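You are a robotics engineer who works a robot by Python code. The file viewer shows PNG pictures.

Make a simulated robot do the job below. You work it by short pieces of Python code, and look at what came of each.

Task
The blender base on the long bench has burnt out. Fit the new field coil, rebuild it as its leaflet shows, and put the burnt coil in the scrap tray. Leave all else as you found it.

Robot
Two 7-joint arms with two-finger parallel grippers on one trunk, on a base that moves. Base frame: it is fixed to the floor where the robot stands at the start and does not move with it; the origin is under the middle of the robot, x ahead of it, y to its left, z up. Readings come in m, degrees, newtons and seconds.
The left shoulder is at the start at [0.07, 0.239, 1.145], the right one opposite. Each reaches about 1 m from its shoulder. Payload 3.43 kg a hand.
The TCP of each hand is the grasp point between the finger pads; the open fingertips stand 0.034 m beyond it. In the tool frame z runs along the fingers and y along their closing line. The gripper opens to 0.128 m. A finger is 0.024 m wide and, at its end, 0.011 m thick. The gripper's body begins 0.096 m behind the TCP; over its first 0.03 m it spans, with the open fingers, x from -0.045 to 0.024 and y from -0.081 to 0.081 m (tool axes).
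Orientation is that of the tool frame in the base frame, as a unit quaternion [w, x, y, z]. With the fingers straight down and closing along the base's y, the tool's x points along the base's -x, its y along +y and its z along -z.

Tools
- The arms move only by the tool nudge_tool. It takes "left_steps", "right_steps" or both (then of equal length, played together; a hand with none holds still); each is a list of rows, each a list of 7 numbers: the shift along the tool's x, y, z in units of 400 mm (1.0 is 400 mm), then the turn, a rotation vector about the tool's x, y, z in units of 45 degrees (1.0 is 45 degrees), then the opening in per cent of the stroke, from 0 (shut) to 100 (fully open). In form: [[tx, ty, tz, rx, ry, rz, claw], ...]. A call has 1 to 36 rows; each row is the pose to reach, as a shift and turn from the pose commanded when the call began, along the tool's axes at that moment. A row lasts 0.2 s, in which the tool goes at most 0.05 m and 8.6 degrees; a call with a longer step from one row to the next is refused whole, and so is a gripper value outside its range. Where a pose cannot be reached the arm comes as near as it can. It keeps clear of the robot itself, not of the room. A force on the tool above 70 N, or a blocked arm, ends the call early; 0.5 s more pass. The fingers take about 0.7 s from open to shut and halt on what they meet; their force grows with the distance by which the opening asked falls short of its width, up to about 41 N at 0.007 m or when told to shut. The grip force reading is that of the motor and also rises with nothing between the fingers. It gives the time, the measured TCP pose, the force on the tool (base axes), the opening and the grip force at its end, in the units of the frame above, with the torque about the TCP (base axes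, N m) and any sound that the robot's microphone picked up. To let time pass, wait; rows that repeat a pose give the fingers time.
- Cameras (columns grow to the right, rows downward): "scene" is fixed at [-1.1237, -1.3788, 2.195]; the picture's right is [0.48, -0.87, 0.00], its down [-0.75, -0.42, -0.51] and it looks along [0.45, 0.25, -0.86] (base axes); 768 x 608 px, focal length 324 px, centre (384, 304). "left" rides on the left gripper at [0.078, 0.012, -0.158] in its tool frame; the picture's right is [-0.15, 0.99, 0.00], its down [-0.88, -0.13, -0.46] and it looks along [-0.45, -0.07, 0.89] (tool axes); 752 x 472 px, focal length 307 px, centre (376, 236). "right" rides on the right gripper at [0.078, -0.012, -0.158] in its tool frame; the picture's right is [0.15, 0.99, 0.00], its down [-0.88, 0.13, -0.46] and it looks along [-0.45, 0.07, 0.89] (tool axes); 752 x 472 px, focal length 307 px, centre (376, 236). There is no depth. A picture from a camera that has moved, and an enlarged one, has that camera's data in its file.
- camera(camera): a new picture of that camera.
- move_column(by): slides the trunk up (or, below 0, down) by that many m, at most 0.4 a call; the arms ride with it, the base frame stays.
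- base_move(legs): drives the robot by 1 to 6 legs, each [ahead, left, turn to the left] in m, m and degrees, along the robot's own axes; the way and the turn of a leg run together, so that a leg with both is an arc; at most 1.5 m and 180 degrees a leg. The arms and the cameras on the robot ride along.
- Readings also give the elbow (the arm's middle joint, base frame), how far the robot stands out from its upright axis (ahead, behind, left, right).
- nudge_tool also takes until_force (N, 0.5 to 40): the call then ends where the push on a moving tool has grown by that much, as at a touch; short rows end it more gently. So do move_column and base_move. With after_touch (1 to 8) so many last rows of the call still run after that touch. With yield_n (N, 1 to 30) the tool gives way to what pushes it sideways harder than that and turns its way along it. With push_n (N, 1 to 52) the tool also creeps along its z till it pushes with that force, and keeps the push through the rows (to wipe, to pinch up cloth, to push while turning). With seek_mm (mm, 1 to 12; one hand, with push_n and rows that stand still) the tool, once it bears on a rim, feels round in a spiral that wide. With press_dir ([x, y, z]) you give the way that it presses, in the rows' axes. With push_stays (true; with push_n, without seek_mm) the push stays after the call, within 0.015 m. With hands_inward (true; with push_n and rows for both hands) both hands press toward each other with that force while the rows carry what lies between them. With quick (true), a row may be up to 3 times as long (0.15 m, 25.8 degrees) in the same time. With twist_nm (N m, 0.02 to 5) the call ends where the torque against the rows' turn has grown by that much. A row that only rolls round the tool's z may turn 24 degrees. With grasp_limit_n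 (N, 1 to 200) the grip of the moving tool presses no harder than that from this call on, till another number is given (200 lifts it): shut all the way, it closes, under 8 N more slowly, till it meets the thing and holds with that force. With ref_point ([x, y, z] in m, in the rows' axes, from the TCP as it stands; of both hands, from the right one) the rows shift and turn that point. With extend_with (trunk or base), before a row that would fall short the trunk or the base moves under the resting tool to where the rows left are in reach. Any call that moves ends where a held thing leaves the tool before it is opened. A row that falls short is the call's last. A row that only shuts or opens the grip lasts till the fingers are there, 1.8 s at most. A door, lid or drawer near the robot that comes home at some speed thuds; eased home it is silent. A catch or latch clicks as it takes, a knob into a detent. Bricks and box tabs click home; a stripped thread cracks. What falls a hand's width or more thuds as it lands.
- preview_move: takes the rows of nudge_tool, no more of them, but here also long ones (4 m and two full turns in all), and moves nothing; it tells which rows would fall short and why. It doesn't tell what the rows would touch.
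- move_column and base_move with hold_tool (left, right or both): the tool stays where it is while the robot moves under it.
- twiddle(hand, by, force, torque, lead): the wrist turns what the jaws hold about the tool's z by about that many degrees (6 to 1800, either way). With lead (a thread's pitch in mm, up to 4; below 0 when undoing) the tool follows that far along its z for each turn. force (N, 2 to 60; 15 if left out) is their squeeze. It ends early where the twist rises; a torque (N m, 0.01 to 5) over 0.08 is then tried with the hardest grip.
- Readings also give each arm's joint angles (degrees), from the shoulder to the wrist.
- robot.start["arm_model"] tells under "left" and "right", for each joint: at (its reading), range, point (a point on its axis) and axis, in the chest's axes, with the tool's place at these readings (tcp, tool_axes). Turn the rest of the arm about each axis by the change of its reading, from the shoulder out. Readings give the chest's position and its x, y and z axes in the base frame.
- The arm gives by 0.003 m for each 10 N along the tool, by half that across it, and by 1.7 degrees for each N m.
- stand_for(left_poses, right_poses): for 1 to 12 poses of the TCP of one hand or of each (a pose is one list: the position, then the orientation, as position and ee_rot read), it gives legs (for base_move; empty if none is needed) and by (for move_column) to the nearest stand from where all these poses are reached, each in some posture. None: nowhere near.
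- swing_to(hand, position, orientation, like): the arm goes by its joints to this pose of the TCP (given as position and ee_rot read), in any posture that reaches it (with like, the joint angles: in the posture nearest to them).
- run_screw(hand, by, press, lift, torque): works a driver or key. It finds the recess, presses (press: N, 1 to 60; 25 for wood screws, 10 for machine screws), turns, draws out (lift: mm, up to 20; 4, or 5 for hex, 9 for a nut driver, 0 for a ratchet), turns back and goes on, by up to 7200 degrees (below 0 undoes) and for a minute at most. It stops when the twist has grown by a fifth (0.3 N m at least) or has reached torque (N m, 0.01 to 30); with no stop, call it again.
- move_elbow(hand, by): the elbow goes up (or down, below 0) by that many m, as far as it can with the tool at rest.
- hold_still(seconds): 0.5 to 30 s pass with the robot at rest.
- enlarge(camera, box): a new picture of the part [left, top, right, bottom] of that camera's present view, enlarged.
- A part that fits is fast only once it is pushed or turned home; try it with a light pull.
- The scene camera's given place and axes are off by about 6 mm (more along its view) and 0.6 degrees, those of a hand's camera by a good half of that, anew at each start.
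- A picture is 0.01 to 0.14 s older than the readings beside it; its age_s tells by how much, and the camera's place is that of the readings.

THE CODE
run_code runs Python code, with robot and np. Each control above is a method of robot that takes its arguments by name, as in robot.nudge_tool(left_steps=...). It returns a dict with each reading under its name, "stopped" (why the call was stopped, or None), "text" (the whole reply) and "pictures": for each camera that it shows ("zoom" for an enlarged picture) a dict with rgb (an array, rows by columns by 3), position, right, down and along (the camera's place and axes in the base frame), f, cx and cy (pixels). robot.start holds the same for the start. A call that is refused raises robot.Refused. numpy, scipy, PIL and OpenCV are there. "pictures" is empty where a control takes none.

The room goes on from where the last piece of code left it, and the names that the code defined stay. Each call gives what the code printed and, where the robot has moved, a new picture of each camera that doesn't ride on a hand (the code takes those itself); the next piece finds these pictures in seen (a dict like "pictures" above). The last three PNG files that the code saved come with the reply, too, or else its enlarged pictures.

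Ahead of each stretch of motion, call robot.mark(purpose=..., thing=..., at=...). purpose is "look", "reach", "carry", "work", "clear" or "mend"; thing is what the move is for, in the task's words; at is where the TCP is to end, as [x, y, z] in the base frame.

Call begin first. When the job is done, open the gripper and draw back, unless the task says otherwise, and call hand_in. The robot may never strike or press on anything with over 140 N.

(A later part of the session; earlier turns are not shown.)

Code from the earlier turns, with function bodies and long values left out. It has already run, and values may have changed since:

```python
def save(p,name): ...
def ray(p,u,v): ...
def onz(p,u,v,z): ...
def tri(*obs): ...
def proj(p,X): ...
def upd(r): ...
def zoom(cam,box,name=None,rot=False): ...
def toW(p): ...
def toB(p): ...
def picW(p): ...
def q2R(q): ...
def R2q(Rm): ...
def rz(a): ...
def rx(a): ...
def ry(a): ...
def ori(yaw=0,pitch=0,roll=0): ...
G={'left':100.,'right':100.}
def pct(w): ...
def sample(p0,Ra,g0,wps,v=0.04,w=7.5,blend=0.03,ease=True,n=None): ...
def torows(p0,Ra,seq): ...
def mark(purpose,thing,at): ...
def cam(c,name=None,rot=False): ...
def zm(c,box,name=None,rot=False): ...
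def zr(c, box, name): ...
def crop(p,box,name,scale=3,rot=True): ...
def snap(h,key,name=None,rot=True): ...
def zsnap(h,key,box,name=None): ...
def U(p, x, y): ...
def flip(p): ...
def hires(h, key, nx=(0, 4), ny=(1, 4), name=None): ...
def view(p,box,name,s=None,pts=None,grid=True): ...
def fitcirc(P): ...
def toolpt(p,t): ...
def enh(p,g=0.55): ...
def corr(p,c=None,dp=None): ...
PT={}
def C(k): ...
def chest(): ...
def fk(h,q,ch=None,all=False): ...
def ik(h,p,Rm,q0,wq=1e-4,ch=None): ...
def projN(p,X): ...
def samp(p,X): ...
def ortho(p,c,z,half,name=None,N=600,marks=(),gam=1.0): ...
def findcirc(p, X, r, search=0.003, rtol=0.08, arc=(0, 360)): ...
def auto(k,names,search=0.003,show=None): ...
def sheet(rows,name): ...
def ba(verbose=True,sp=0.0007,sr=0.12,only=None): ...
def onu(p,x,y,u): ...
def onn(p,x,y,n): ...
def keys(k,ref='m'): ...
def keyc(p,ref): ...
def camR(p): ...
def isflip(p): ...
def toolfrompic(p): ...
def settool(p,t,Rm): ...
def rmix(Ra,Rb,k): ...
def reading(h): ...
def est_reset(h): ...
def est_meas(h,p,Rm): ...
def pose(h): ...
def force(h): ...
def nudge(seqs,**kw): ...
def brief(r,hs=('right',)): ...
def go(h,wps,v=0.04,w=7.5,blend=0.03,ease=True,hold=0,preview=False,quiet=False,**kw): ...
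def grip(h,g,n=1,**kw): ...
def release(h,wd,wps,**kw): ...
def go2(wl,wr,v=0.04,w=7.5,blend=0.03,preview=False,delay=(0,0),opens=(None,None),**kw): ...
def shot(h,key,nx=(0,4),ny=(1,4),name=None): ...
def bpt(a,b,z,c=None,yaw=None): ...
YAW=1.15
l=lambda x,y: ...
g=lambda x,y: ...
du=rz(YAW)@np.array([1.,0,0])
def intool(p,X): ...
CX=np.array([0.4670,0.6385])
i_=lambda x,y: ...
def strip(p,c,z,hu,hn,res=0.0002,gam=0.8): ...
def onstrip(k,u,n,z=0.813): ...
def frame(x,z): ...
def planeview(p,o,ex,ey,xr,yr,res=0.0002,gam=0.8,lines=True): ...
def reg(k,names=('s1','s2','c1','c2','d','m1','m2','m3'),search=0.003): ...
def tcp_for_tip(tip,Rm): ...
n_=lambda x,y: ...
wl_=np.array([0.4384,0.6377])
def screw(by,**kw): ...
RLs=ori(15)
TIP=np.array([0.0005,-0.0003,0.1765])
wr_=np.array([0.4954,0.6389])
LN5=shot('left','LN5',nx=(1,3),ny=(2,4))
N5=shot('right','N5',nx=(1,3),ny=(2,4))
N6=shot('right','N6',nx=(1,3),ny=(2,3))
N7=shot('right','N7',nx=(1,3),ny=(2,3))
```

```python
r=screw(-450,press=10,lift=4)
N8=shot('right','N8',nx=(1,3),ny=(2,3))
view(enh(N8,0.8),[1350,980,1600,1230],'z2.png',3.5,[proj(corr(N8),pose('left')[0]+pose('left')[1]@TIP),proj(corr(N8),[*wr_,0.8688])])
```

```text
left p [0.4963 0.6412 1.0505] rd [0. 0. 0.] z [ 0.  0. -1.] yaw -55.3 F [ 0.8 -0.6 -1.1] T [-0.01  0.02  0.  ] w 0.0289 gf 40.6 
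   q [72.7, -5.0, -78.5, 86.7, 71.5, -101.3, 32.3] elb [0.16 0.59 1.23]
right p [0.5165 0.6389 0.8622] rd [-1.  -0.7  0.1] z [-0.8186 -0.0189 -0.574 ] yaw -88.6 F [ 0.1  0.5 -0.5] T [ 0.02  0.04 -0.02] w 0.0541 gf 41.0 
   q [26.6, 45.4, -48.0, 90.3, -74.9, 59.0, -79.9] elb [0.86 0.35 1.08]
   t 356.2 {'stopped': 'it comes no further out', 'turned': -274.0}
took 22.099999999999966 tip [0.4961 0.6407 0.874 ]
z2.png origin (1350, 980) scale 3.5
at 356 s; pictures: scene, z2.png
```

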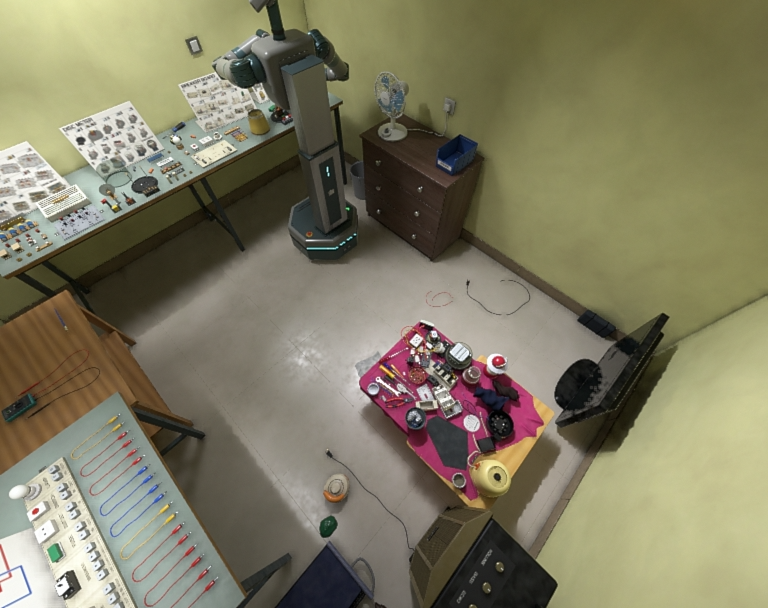

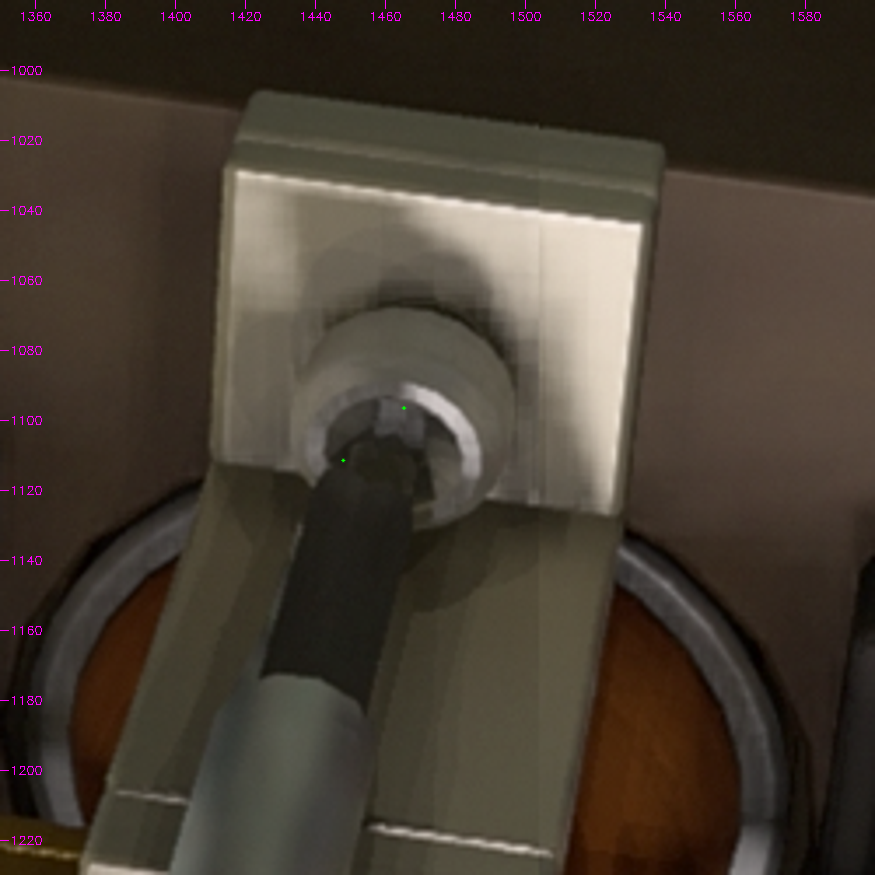

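```python
r=screw(-360,press=10,lift=4)
N9=shot('right','N9',nx=(1,3),ny=(2,3))
view(enh(N9,0.8),[1350,980,1600,1230],'z2.png',3.5,[proj(corr(N9),pose('left')[0]+pose('left')[1]@TIP),proj(corr(N9),[*wr_,0.8688])])
```

```text
left p [0.4962 0.6379 1.0478] rd [0. 0. 0.] z [-0.0054  0.0026 -1.    ] yaw 23.4 F [-0.4  0.2 -1.4] T [ 0.08 -0.11  0.  ] w 0.0289 gf 40.7 
   q [66.4, -6.7, -71.1, 87.0, 63.5, -108.8, 108.5] elb [0.17 0.58 1.19]
right p [0.5166 0.6388 0.8622] rd [-1.1 -0.8  0.1] z [-0.8186 -0.019  -0.5741] yaw -88.6 F [0.6 0.7 0.1] T [ 0.04 -0.03 -0.01] w 0.0541 gf 40.6 
   q [26.6, 45.6, -48.0, 90.6, -74.9, 59.0, -79.7] elb [0.86 0.35 1.08]
   t 410.6 {'stopped': 'it comes no further out', 'turned': -357.0}
took 54.400000000000034 tip [0.4958 0.638  0.8713]
z2.png origin (1350, 980) scale 3.5
at 411 s; pictures: scene, z2.png
```

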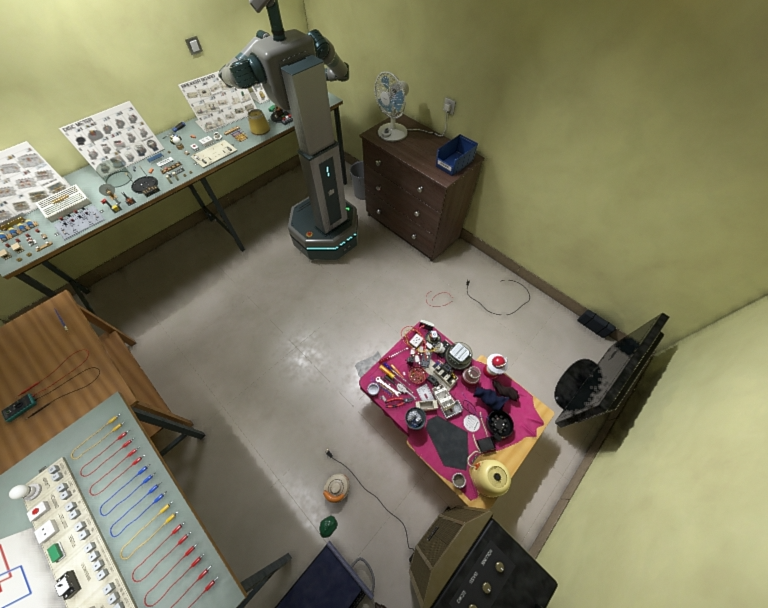

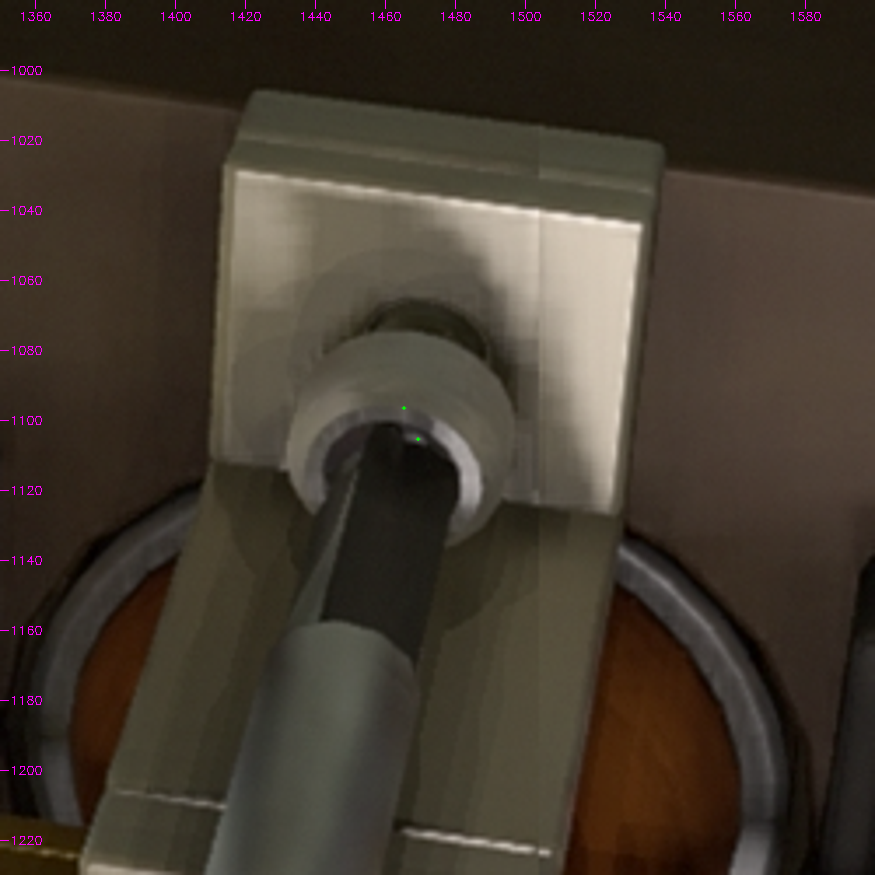

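```python
LN9=shot('left','LN9',nx=(1,3),ny=(2,4))
z=zr('left',[340,285,410,330],'z1.png')
z=zr('right',[335,250,400,300],'z2.png')
a=ortho(corr(LN9),wr_,0.864,0.014,N=500,marks=[(*wr_,0.0042)],gam=0.7); b=ortho(corr(LN5),wr_,0.864,0.014,N=500,marks=[(*wr_,0.0042)],gam=0.7); sheet([[b,a]],'z3.png')
```

```text
at 411 s; pictures: z1.png, z2.png, z3.png
```

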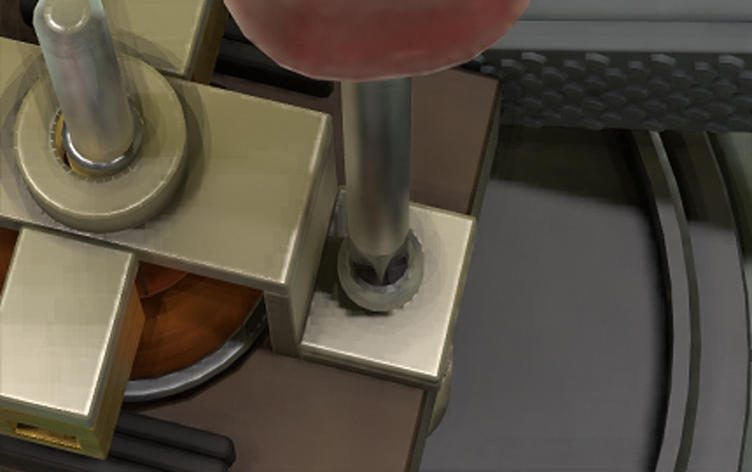

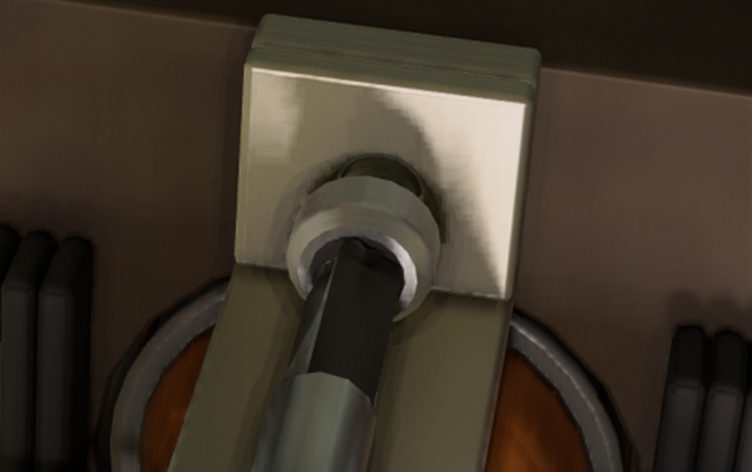

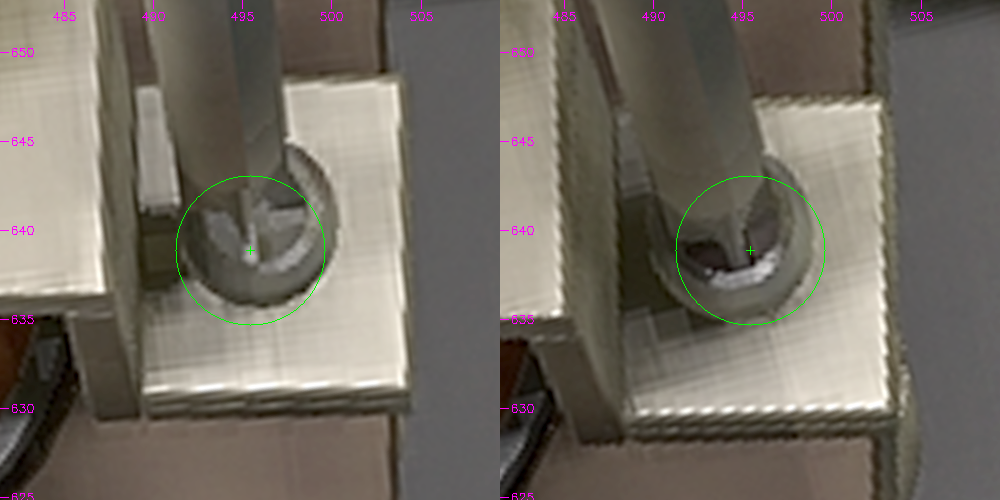

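```python
p,Rm=pose('left')
mark('clear','second bracket screw',p+[0,0,0.09])
r=go('left',[dict(p=p+[0,0,0.012],v=0.006)])
N10=shot('right','N10',nx=(1,3),ny=(2,3))
view(enh(N10,0.8),[1350,980,1600,1230],'z2.png',3.5)
z=zr('left',[310,280,410,340],'z1.png')
```

```text
left p [0.4958 0.6386 1.0599] rd [ 0.7  0.4 -0.2] z [-0.006   0.0031 -1.    ] yaw 23.4 F [ 0.5  1.3 -0.4] T [-0.02  0.    0.01] w 0.0289 gf 40.3 
   q [72.1, -5.6, -76.2, 87.0, 70.3, -104.1, 111.2] elb [0.17 0.59 1.23]
   t 411.9 {'stopped': None}
z2.png origin (1350, 980) scale 3.5
at 412 s; pictures: scene, z2.png, z1.png
```

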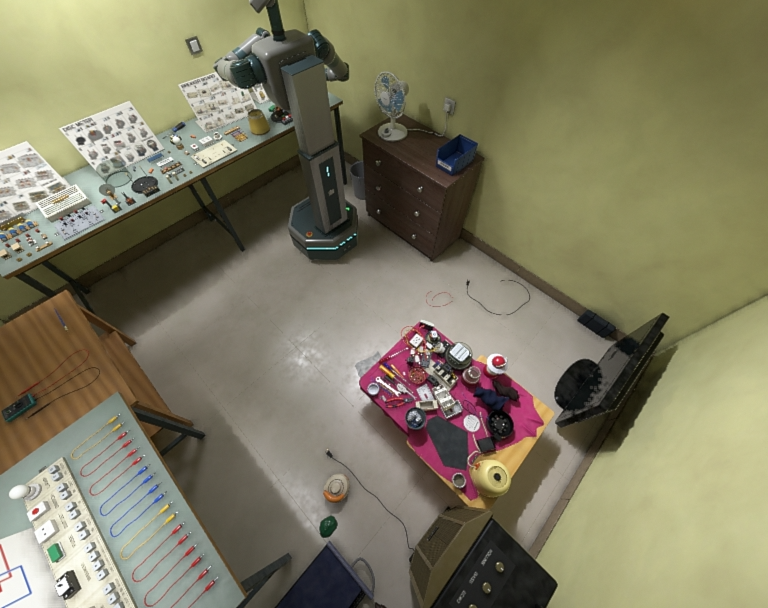

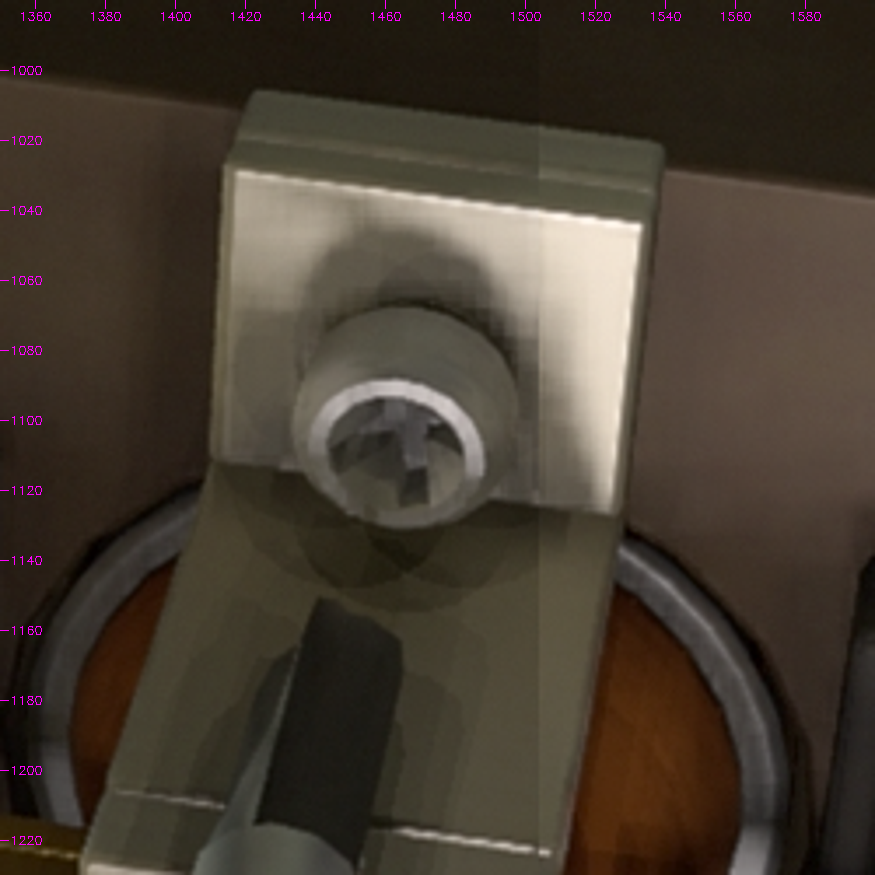

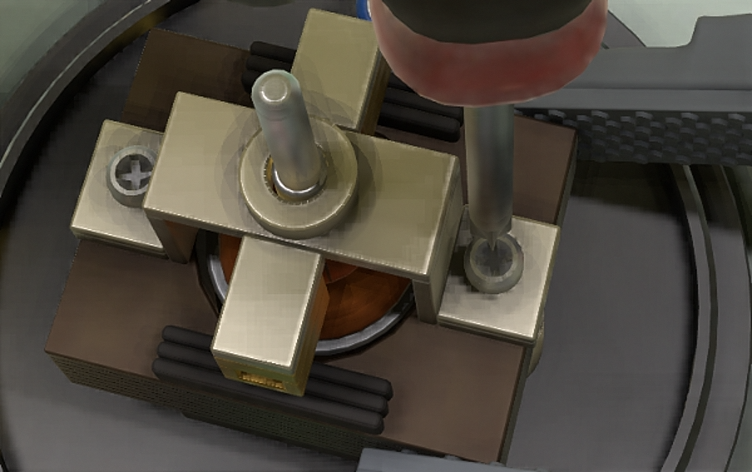

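```python
def hull(h,p,Rm,g,drv=False):
    w=g/100*0.128 if g>0 else 0.03; pts=[]
    for s in(-1,1):
        for z in np.arange(-0.09,0.03,0.012): pts.append((0,s*(w/2+0.009),z,0.015))
    for y in np.linspace(-0.06,0.06,5):
        for z in(-0.115,-0.145): pts.append((-0.01,y,z,0.038))
    for z in np.arange(-0.17,-0.27,-0.03): pts.append((0,0,z,0.055))
    pts.append((0.08,0.012 if h=='left' else -0.012,-0.17,0.04))
    if drv:
        for z in np.arange(0.03,0.078,0.01): pts.append((0,0,z,0.015))
        for z in np.arange(0.08,0.18,0.005): pts.append((0,0,z,0.003))
    a=np.array(pts); return p+a[:,:3]@Rm.T,a[:,3]
def clear2(wl,wr,delay=(0,0),drv=True,v=0.04,w=7.5,opens=(None,None)):
    sq=[]
    for h,wp,dl,op in(('left',wl,delay[0],opens[0]),('right',wr,delay[1],opens[1])):
        g=G[h] if op is None else pct(op); wp=[wp] if isinstance(wp,dict) else wp
        sq.append([(*pose(h),g)]*(dl+1)+(sample(*pose(h),g,wp,v,w) if wp else []))
    out=[]
    for i in range(max(map(len,sq))):
        A_,ra=hull('left',*sq[0][min(i,len(sq[0])-1)],drv); B_,rb=hull('right',*sq[1][min(i,len(sq[1])-1)])
        out.append(round(float((np.linalg.norm(A_[:,None]-B_[None],axis=-1)-ra[:,None]-rb[None]).min()),3))
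    print(out)
PARK=np.array([0.225,0.62,1.14])
pl,Rl=pose('left'); p,Rm=pose('right')
R90=ori(YAW-90)
wl=[dict(p=[pl[0],pl[1],1.145],v=0.035,b=0.02),dict(p=PARK,R=ori(10))]
wr=[dict(p=p-Rm[:,2]*0.032+[0,0,0.008],v=0.012,b=0.015),dict(p=[*(wr_+0.0065*du[:2]),0.93],R=R90,g=pct(0.018))]
clear2(wl,wr,delay=(0,3),opens=(None,0.066)); go2(wl,wr,delay=(0,3),opens=(None,0.066),preview=True)
```

```text
[0.034, 0.04, 0.056, 0.068, 0.099, 0.124, 0.15, 0.179, 0.211, 0.224, 0.222, 0.204, 0.177, 0.154, 0.129, 0.12]
15 every row is in reach
at 412 s; pictures: scene
```

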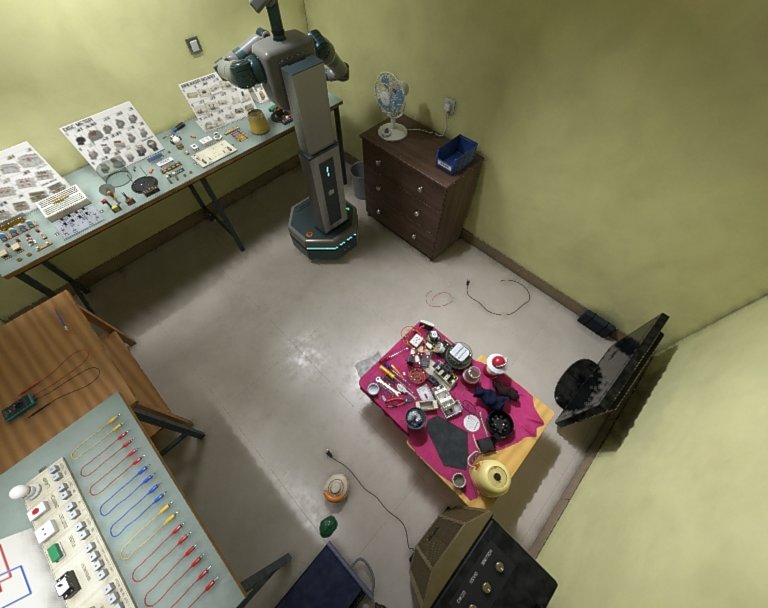

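```python
mark('reach','bracket screw',[*(wr_+0.0065*du[:2]),0.90])
r=go2(wl,wr,delay=(0,3),opens=(None,0.066))
O=shot('right','O',name='r.png'); LO=shot('left','LO',nx=(2,4),ny=(1,4))
view(enh(O,0.75),[1250,850,1750,1500],'z1.png',1.4,[proj(corr(O),[*wr_,0.8715]),proj(corr(O),[*wl_,0.8715])])
keys('O');keys('LO');
```

```text
left p [0.2253 0.6204 1.139 ] rd [ 0.1  0.1 -0.4] z [-0.0022 -0.0013 -1.    ] yaw 10.1 F [ 0.6 -0.3 -0.5] T [-0.01  0.01 -0.02] w 0.0289 gf 40.2 
   q [85.7, 31.8, -80.3, 119.2, 90.3, -98.5, 97.1] elb [-0.11  0.56  1.33]
right p [0.5015 0.6394 0.9302] rd [-0.3  0.2  0.1] z [-0.0031 -0.0005 -1.    ] yaw -88.9 F [ 0.6  0.1 -0.6] T [-0.01 -0.   -0.02] w 0.0177 gf 0.1 
   q [53.3, 36.5, -70.0, 111.6, -118.2, 96.7, -22.7] elb [0.81 0.48 1.14]
   t 416.4 {'stopped': None}
z1.png origin (1250, 850) scale 1.4
O keys [0.4704 0.5462 0.8415] span 0.0499 yaw 1.68 centre [0.4677 0.6385] [0.87, 1.0, 0.82]
LO keys [0.4698 0.5461 0.8415] span 0.0501 yaw 1.58 centre [0.4672 0.6384] [0.8, 1.12, 0.87]
at 416 s; pictures: scene, r.png, z1.png
```

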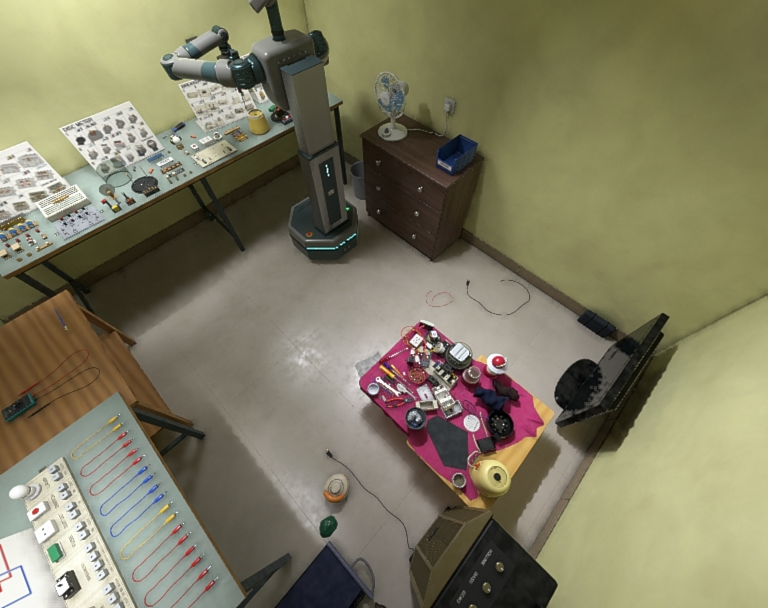

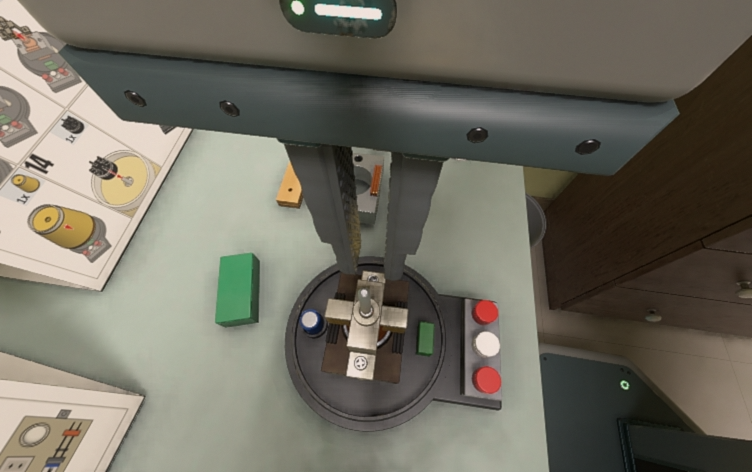

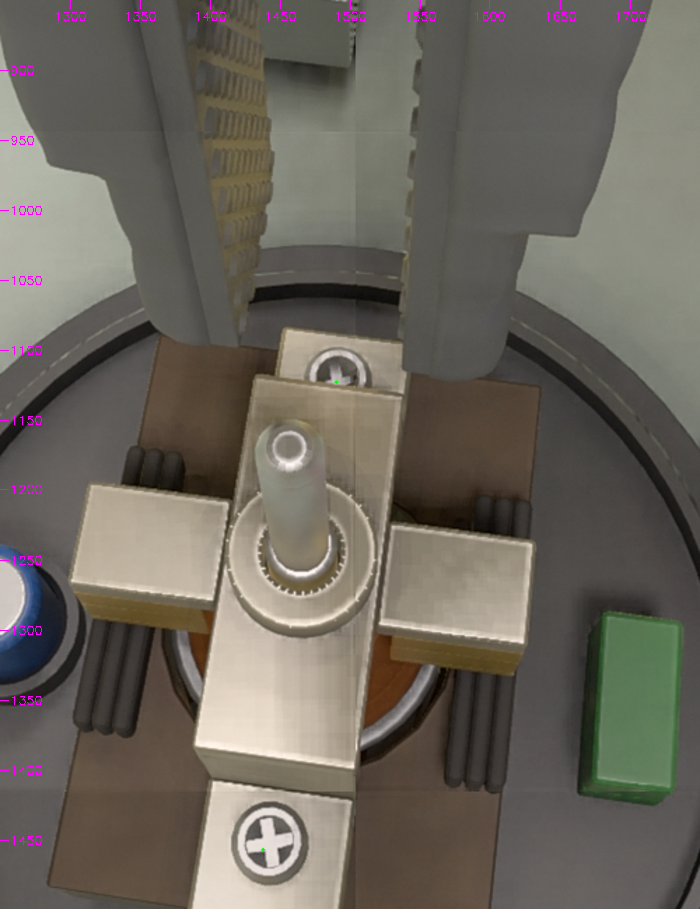

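```python
o_=lambda x,y:(corr(O),1250+x/1.4,850+y/1.4)
print('left head',findcirc(corr(O),np.array([*wl_,0.8715]),0.0037,0.002,0.12))
print('right head',onz(*o_(339,379),0.8715))
print('bridge',[onz(*o_(*q),0.891) for q in[(254,375),(403,393),(195,746),(357,765)]])
print('shaft',onz(*o_(290,446),0.9337),'collar',findcirc(corr(O),np.array([*CX,0.8945]),0.008,0.002,0.08))
# foot height from the two side views
print('foot corner',tri((C('N10'),1350+233/3.5,980+168/3.5),o_(283,328)),tri((C('N10'),1350+643/3.5,980+222/3.5),o_(402,341)))
print('head top',tri((C('N10'),1350+396/3.5,980+453/3.5),o_(339,379)))
```

```text
left head (array([0.4393, 0.6371, 0.8715]), np.float64(0.00367), 1.298530728012681)
right head [0.4959 0.6387 0.8715]
bridge [array([0.4883, 0.6474, 0.891 ]), array([0.489 , 0.6296, 0.891 ]), array([0.4461, 0.6457, 0.891 ]), array([0.4471, 0.6281, 0.891 ])]
shaft [0.4683 0.6379 0.9337] collar (array([0.4678, 0.6378, 0.8945]), np.float64(0.008183333333333332), 0.9412890649130095)
foot corner (array([0.5037, 0.6475, 0.8656]), [0.000288345497746731, 0.00028834549774648424]) (array([0.5044, 0.6308, 0.866 ]), [0.0007321352680040908, 0.000732135268003805])
head top (array([0.4956, 0.6386, 0.8724]), [1.187726142422651e-05, 1.1877261424313326e-05])
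at 416 s; pictures: none, as the robot has not moved
```

```python
YAW=1.6; CX=np.array([0.4675,0.6380]); du=rz(YAW)@np.array([1.,0,0]); dn=rz(YAW)@np.array([0,1.,0]); R90=ori(YAW-90)
wr_=np.array([0.4958,0.6387]); wl_=np.array([0.4393,0.6372])
r=go('right',dict(p=np.array([*wr_,0.9015])+0.007*du,R=R90),v=0.005,until_force=3)
r=grip('right',0)
P_sr=pose('right')
O1=shot('right','O1',nx=(1,3),ny=(1,3))
mark('carry','bracket screw',[0.6386,0.7493,0.845])
r=go('right',dict(p=P_sr[0]+[0,0,0.016]),v=0.004,until_force=4)
O2=shot('right','O2',nx=(1,3),ny=(1,3)); LO2=zr('left',[470,290,560,350],'z3.png')
view(enh(O1,0.65),[1350,900,1650,1200],'z1.png',2.5);view(enh(O2,0.65),[1350,900,1650,1200],'z2.png',2.5)
```

```text
right p [0.5027 0.6385 0.9015] rd [-0.1 -0.8  0.1] z [ 0.0011  0.0015 -1.    ] yaw -88.4 F [ 0.5 -0.1 -1.6] T [-0.02 -0.02 -0.01] w 0.0177 gf 0.0 
   q [51.3, 36.3, -71.6, 109.7, -121.2, 94.1, -24.1] elb [0.8  0.47 1.13]
   t 418.5 {'stopped': None}
right p [0.5027 0.6383 0.9015] rd [-0.  -0.6 -0. ] z [ 0.0012  0.0017 -1.    ] yaw -88.4 F [1.1 0.3 0.6] T [ 0.03 -0.01 -0.06] w 0.0076 gf 41.2 
   q [51.3, 36.3, -71.6, 109.7, -121.2, 94.1, -24.1] elb [0.8  0.47 1.13]
   t 419.1 {'stopped': None, 'left_mean force': [-0.14, -0.25, -0.56], 'right_mean force': [0.41, 0.48, -0.01]}
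right p [0.5027 0.6382 0.9175] rd [-0.2 -0.3 -0. ] z [ 0.0015  0.0019 -1.    ] yaw -88.4 F [ 0.1 -0.6  0.4] T [0.02 0.03 0.01] w 0.0076 gf 40.7 
   q [52.4, 36.5, -70.9, 111.2, -119.7, 95.7, -23.3] elb [0.8  0.48 1.14]
   t 420.7 {'stopped': None}
z1.png origin (1350, 900) scale 2.5
z2.png origin (1350, 900) scale 2.5
at 421 s; pictures: scene, z3.png, z1.png, z2.png
```

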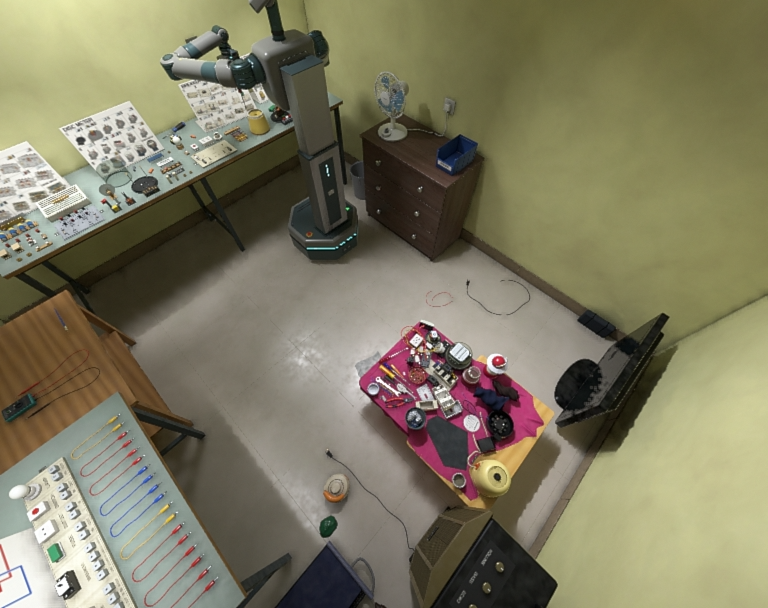

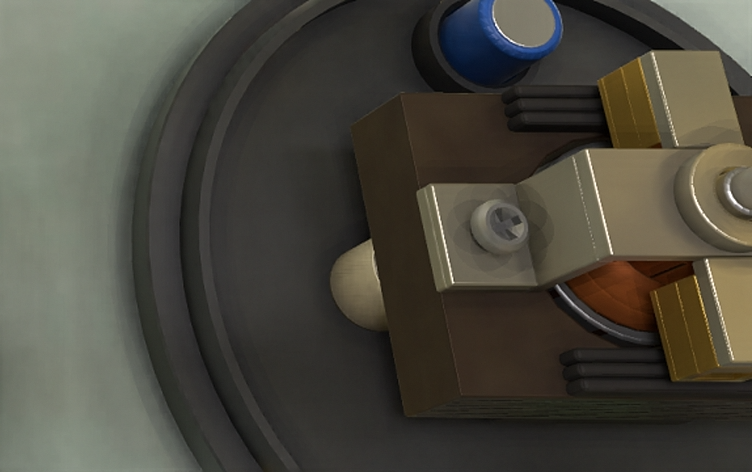

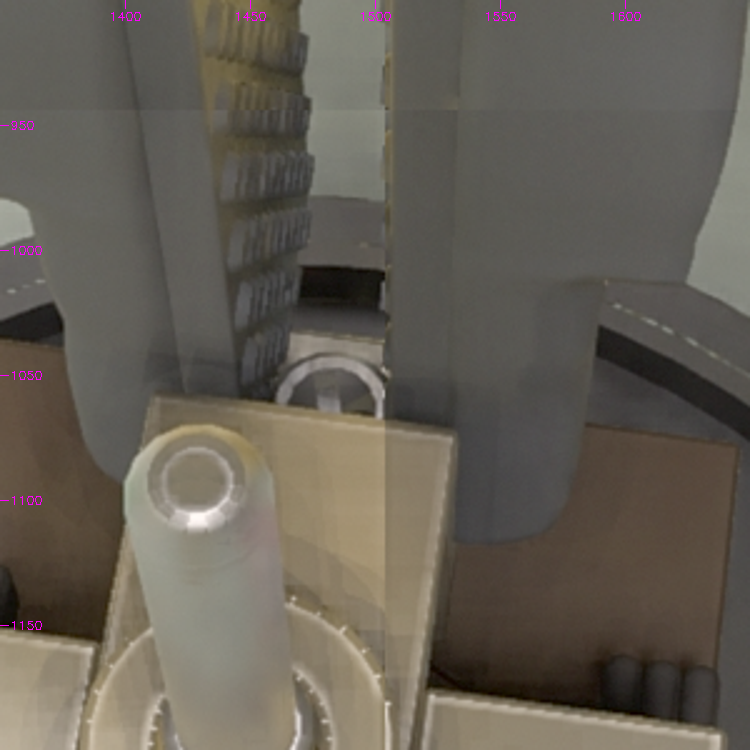

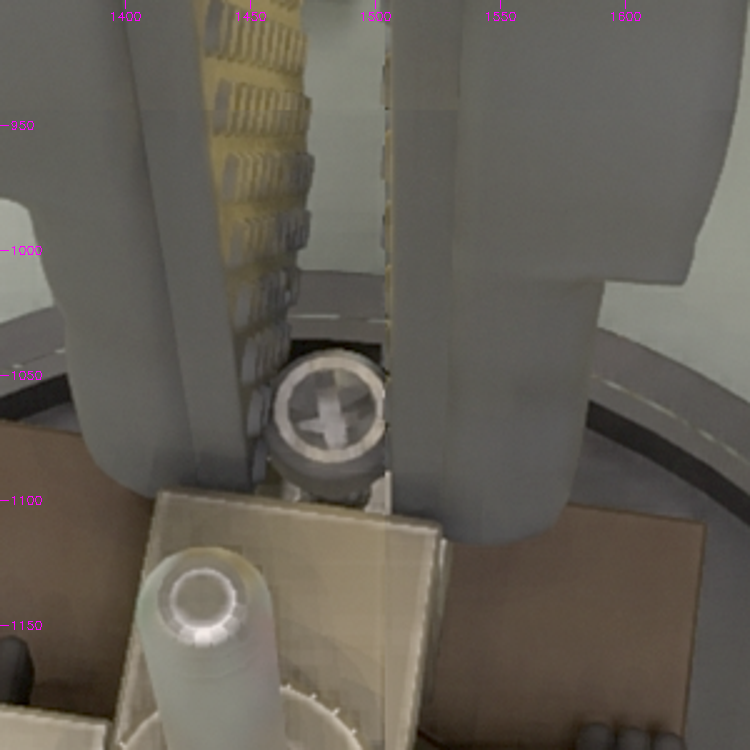

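```python
def hand_plane(p,x,y,zt):
    # pixel -> point in the tool frame on the plane z=zt
    t,Rm=p['tool']; o,d=ray(corr(p),x,y); o=Rm.T@(o-t); d=Rm.T@d; return o+d*(zt-o[2])/d[2]
SRh=hand_plane(O2,1350+330/2.5,900+407/2.5,0.0291); print(SRh)
s2=PT['s2']; s1=PT['s1']
tgt=np.array([s2[0],s2[1],0.863])-R90@np.array([SRh[0],0,0])
p,Rm=pose('right')
r=go('right',[dict(p=p+[0.012,0,0.015],b=0.01),dict(p=tgt+[0,0,0.035],b=0.03),dict(p=tgt,R=R90,v=0.02)])
Q=shot('right','Q',nx=(1,3),ny=(1,4))
view(enh(Q,0.65),[1350,950,1650,1400],'z1.png',2,[proj(corr(Q),s2),proj(corr(Q),s1),proj(corr(Q),toolpt(Q,[SRh[0],0,0.043]))])
print(findcirc(corr(Q),s1,0.00235,0.003,0.05),s1)
```

```text
[0.006  0.0002 0.0291]
right p [0.6381 0.7488 0.8627] rd [ 0.5 -0.5 -0.3] z [ 0.0004  0.0006 -1.    ] yaw -88.4 F [-0.9 -0.1 -0.5] T [-0.01  0.01  0.01] w 0.0076 gf 41.1 
   q [53.7, 40.9, -69.3, 84.5, -116.5, 82.9, -51.1] elb [0.83 0.47 1.15]
   t 423.2 {'stopped': None}
z1.png origin (1350, 950) scale 2
(array([0.6012, 0.7488, 0.8113]), np.float64(0.0023891666666666666), 1.016847503857356) [0.6015 0.7486 0.8113]
at 423 s; pictures: scene, z1.png
```

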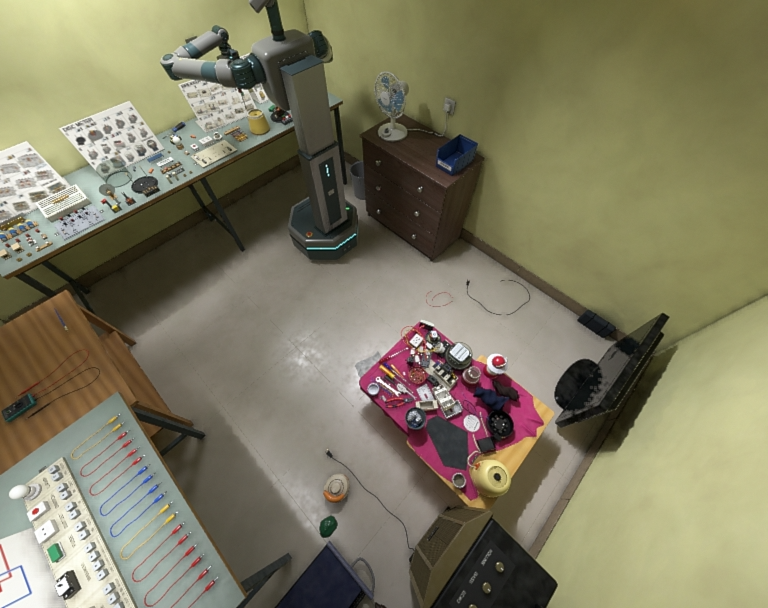

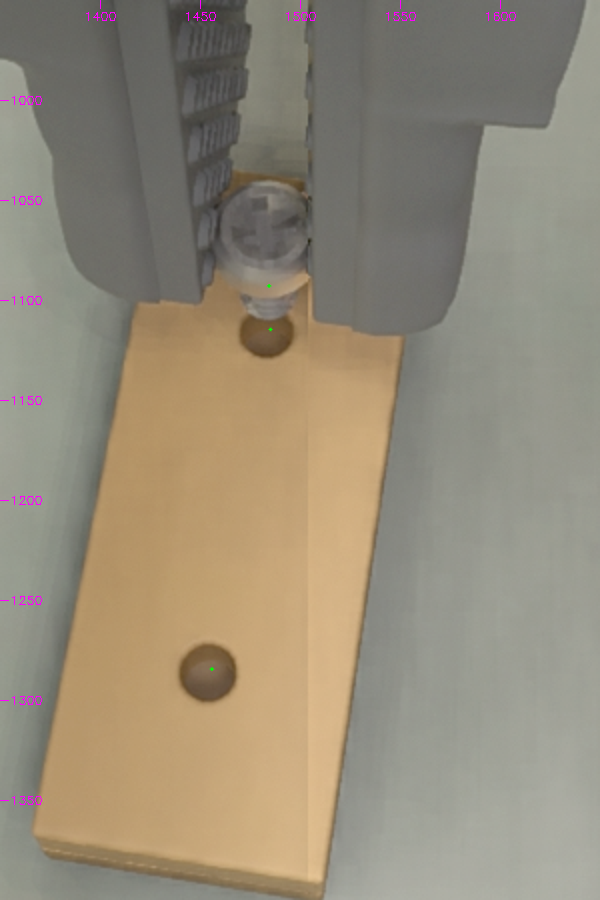

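```python
tgt=np.array([0.6313,0.7493,0])-R90@np.array([0.0063,0.0002,0]); print(tgt)
r=go('right',[dict(p=tgt+[0,0,0.859],R=R90,v=0.002,b=0),dict(p=tgt+[0,0,0.8435],v=0.002)],until_force=2)
Q1=shot('right','Q1',nx=(1,3),ny=(1,4))
view(enh(Q1,0.65),[1350,950,1650,1400],'z1.png',2)
```

```text
[0.6376 0.7493 0.    ]
right p [0.6371 0.7493 0.8564] rd [-1.1  0.   0. ] z [ 0.  0. -1.] yaw -88.4 F [-0.5  0.3  0.7] T [-0.01  0.03 -0.01] w 0.0078 gf 41.4 
   q [53.4, 40.3, -69.6, 83.5, -116.8, 82.3, -51.3] elb [0.83 0.47 1.16]
   t 425.1 {'stopped': "stopped in row 7 (right hand): the force on the tool changed by as much as was asked; the commanded pose now lies on the row's line, as far along as the tool got"}
z1.png origin (1350, 950) scale 2
at 425 s; pictures: scene, z1.png
```

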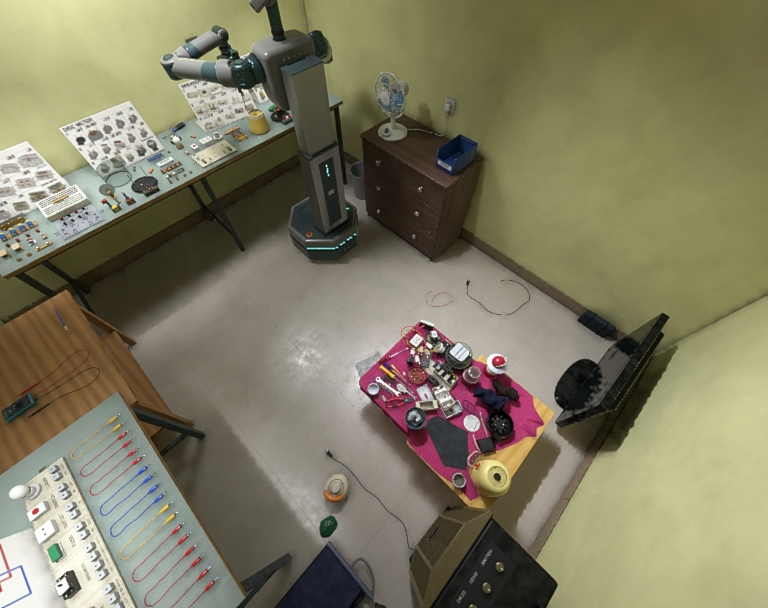

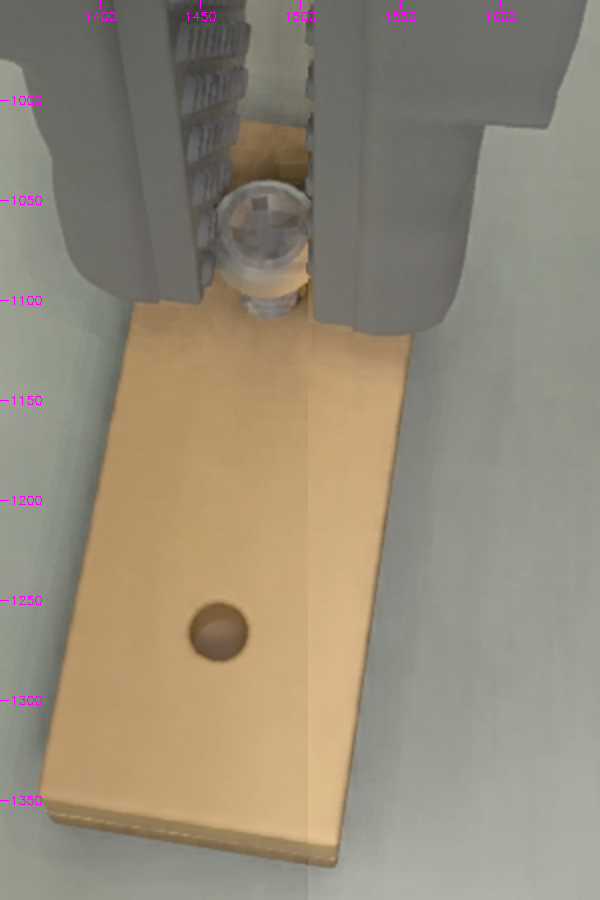

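```python
f1=findcirc(corr(Q1),s1,0.00235,0.003,0.05)[0]; h2=f1+(s2-s1); print(f1,'hole in tool',intool(Q1,h2))
print('tip near edge',hand_plane(Q1,1350+270/2,950+318/2,0.0448),'sides',hand_plane(Q1,1350+242/2,950+297/2,0.0435),hand_plane(Q1,1350+298/2,950+300/2,0.0435))
zq=zr('right',[355,255,390,285],'z1.png')
```

```text
[0.602  0.748  0.8113] hole in tool [ 0.0052 -0.0007  0.0451]
tip near edge [ 0.0082 -0.0004  0.0448] sides [0.0072 0.0022 0.0435] [ 0.0067 -0.0026  0.0435]
at 425 s; pictures: z1.png
```

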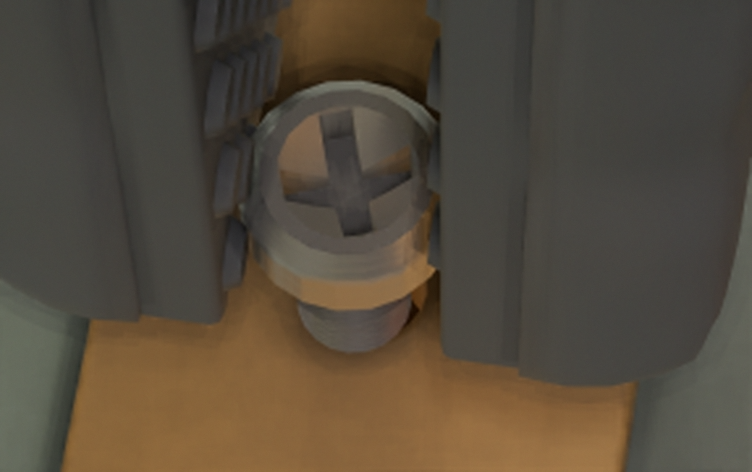

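```python
p,Rm=pose('right'); d=Rm@np.array([0.0052-0.0062,-0.0007+0.0002,0]); print(d)
r=go('right',[dict(p=p+d*0.5+[0,0,0.0008],v=0.001,b=0),dict(p=p+d+[0,0,0.0005],v=0.001,b=0),dict(p=np.r_[(p+d)[:2],0.8435],v=0.0015)],until_force=2.5,ease=False)
Q2=shot('right','Q2',nx=(1,3),ny=(2,4))
f1=findcirc(corr(Q2),s1,0.00235,0.003,0.05)[0]; h2=f1+(s2-s1); print(f1,'hole in tool',intool(Q2,h2))
zq=zr('right',[345,250,400,295],'z1.png')
```

```text
[ 0.001  -0.0005  0.    ]
right p [0.6382 0.749  0.8495] rd [0.  0.4 0. ] z [ 0.0003  0.     -1.    ] yaw -88.4 F [ 0.8 -0.8  1. ] T [-0.05  0.02  0.01] w 0.0078 gf 41.2 
   q [53.0, 40.2, -69.7, 82.8, -117.0, 81.6, -51.7] elb [0.83 0.47 1.15]
   t 427.6 {'stopped': "stopped in row 10 (right hand): the force on the tool changed by as much as was asked; the commanded pose now lies on the row's line, as far along as the tool got"}
[0.6016 0.7482 0.8113] hole in tool [ 0.0066 -0.0004  0.0383]
at 428 s; pictures: scene, z1.png
```

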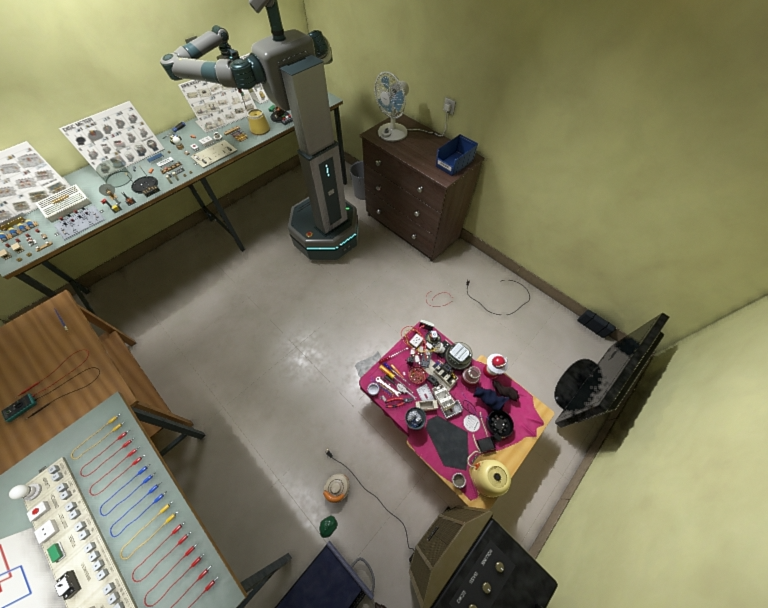

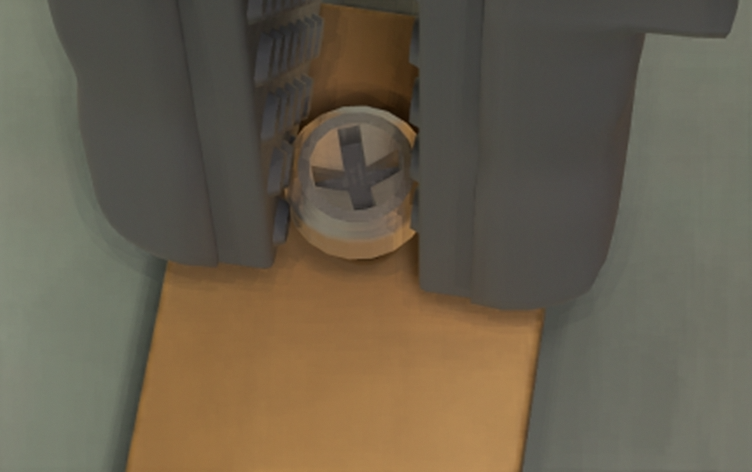

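```python
P_sr_rest=pose('right'); p,Rm=P_sr_rest
tl=np.array([*wl_,0.9015])-0.0067*du
mark('clear','bracket screw',p+[0,0,0.03]); mark('reach','second bracket screw',tl)
r=release('right',0.018,[dict(p=p+[0,0,0.035],v=0.018,b=0.015),dict(p=[0.54,0.735,0.93],b=0.05),dict(p=[0.43,0.70,0.94],b=0.035),dict(p=tl+[0,0,0.022],R=R90,v=0.025)])
S_=shot('right','S',nx=(1,3),ny=(1,4),name='r.png')
view(enh(S_,0.7),[1300,850,1700,1300],'z1.png',2,[proj(corr(S_),[*wl_,0.8724])])
print(findcirc(corr(S_),np.array([*wl_,0.8724]),0.0037,0.002,0.12)); keys('S');
```

```text
right p [0.4316 0.636  0.9237] rd [-0.6 -0.6  0.1] z [ 0.0005  0.0001 -1.    ] yaw -88.4 F [-0.   0.1 -0.4] T [0.   0.   0.01] w 0.0175 gf 0.0 
   q [54.7, 28.1, -73.6, 108.7, -120.1, 97.8, -17.3] elb [0.75 0.52 1.13]
   t 431.6 {'stopped': None}
z1.png origin (1300, 850) scale 2
(array([0.4392, 0.6368, 0.8724]), np.float64(0.003226), 0.7609367294530206)
S keys [0.47   0.5457 0.8415] span 0.0502 yaw 1.59 centre [0.4674 0.6379] [0.79, 0.99, 0.82]
at 432 s; pictures: scene, r.png, z1.png
```

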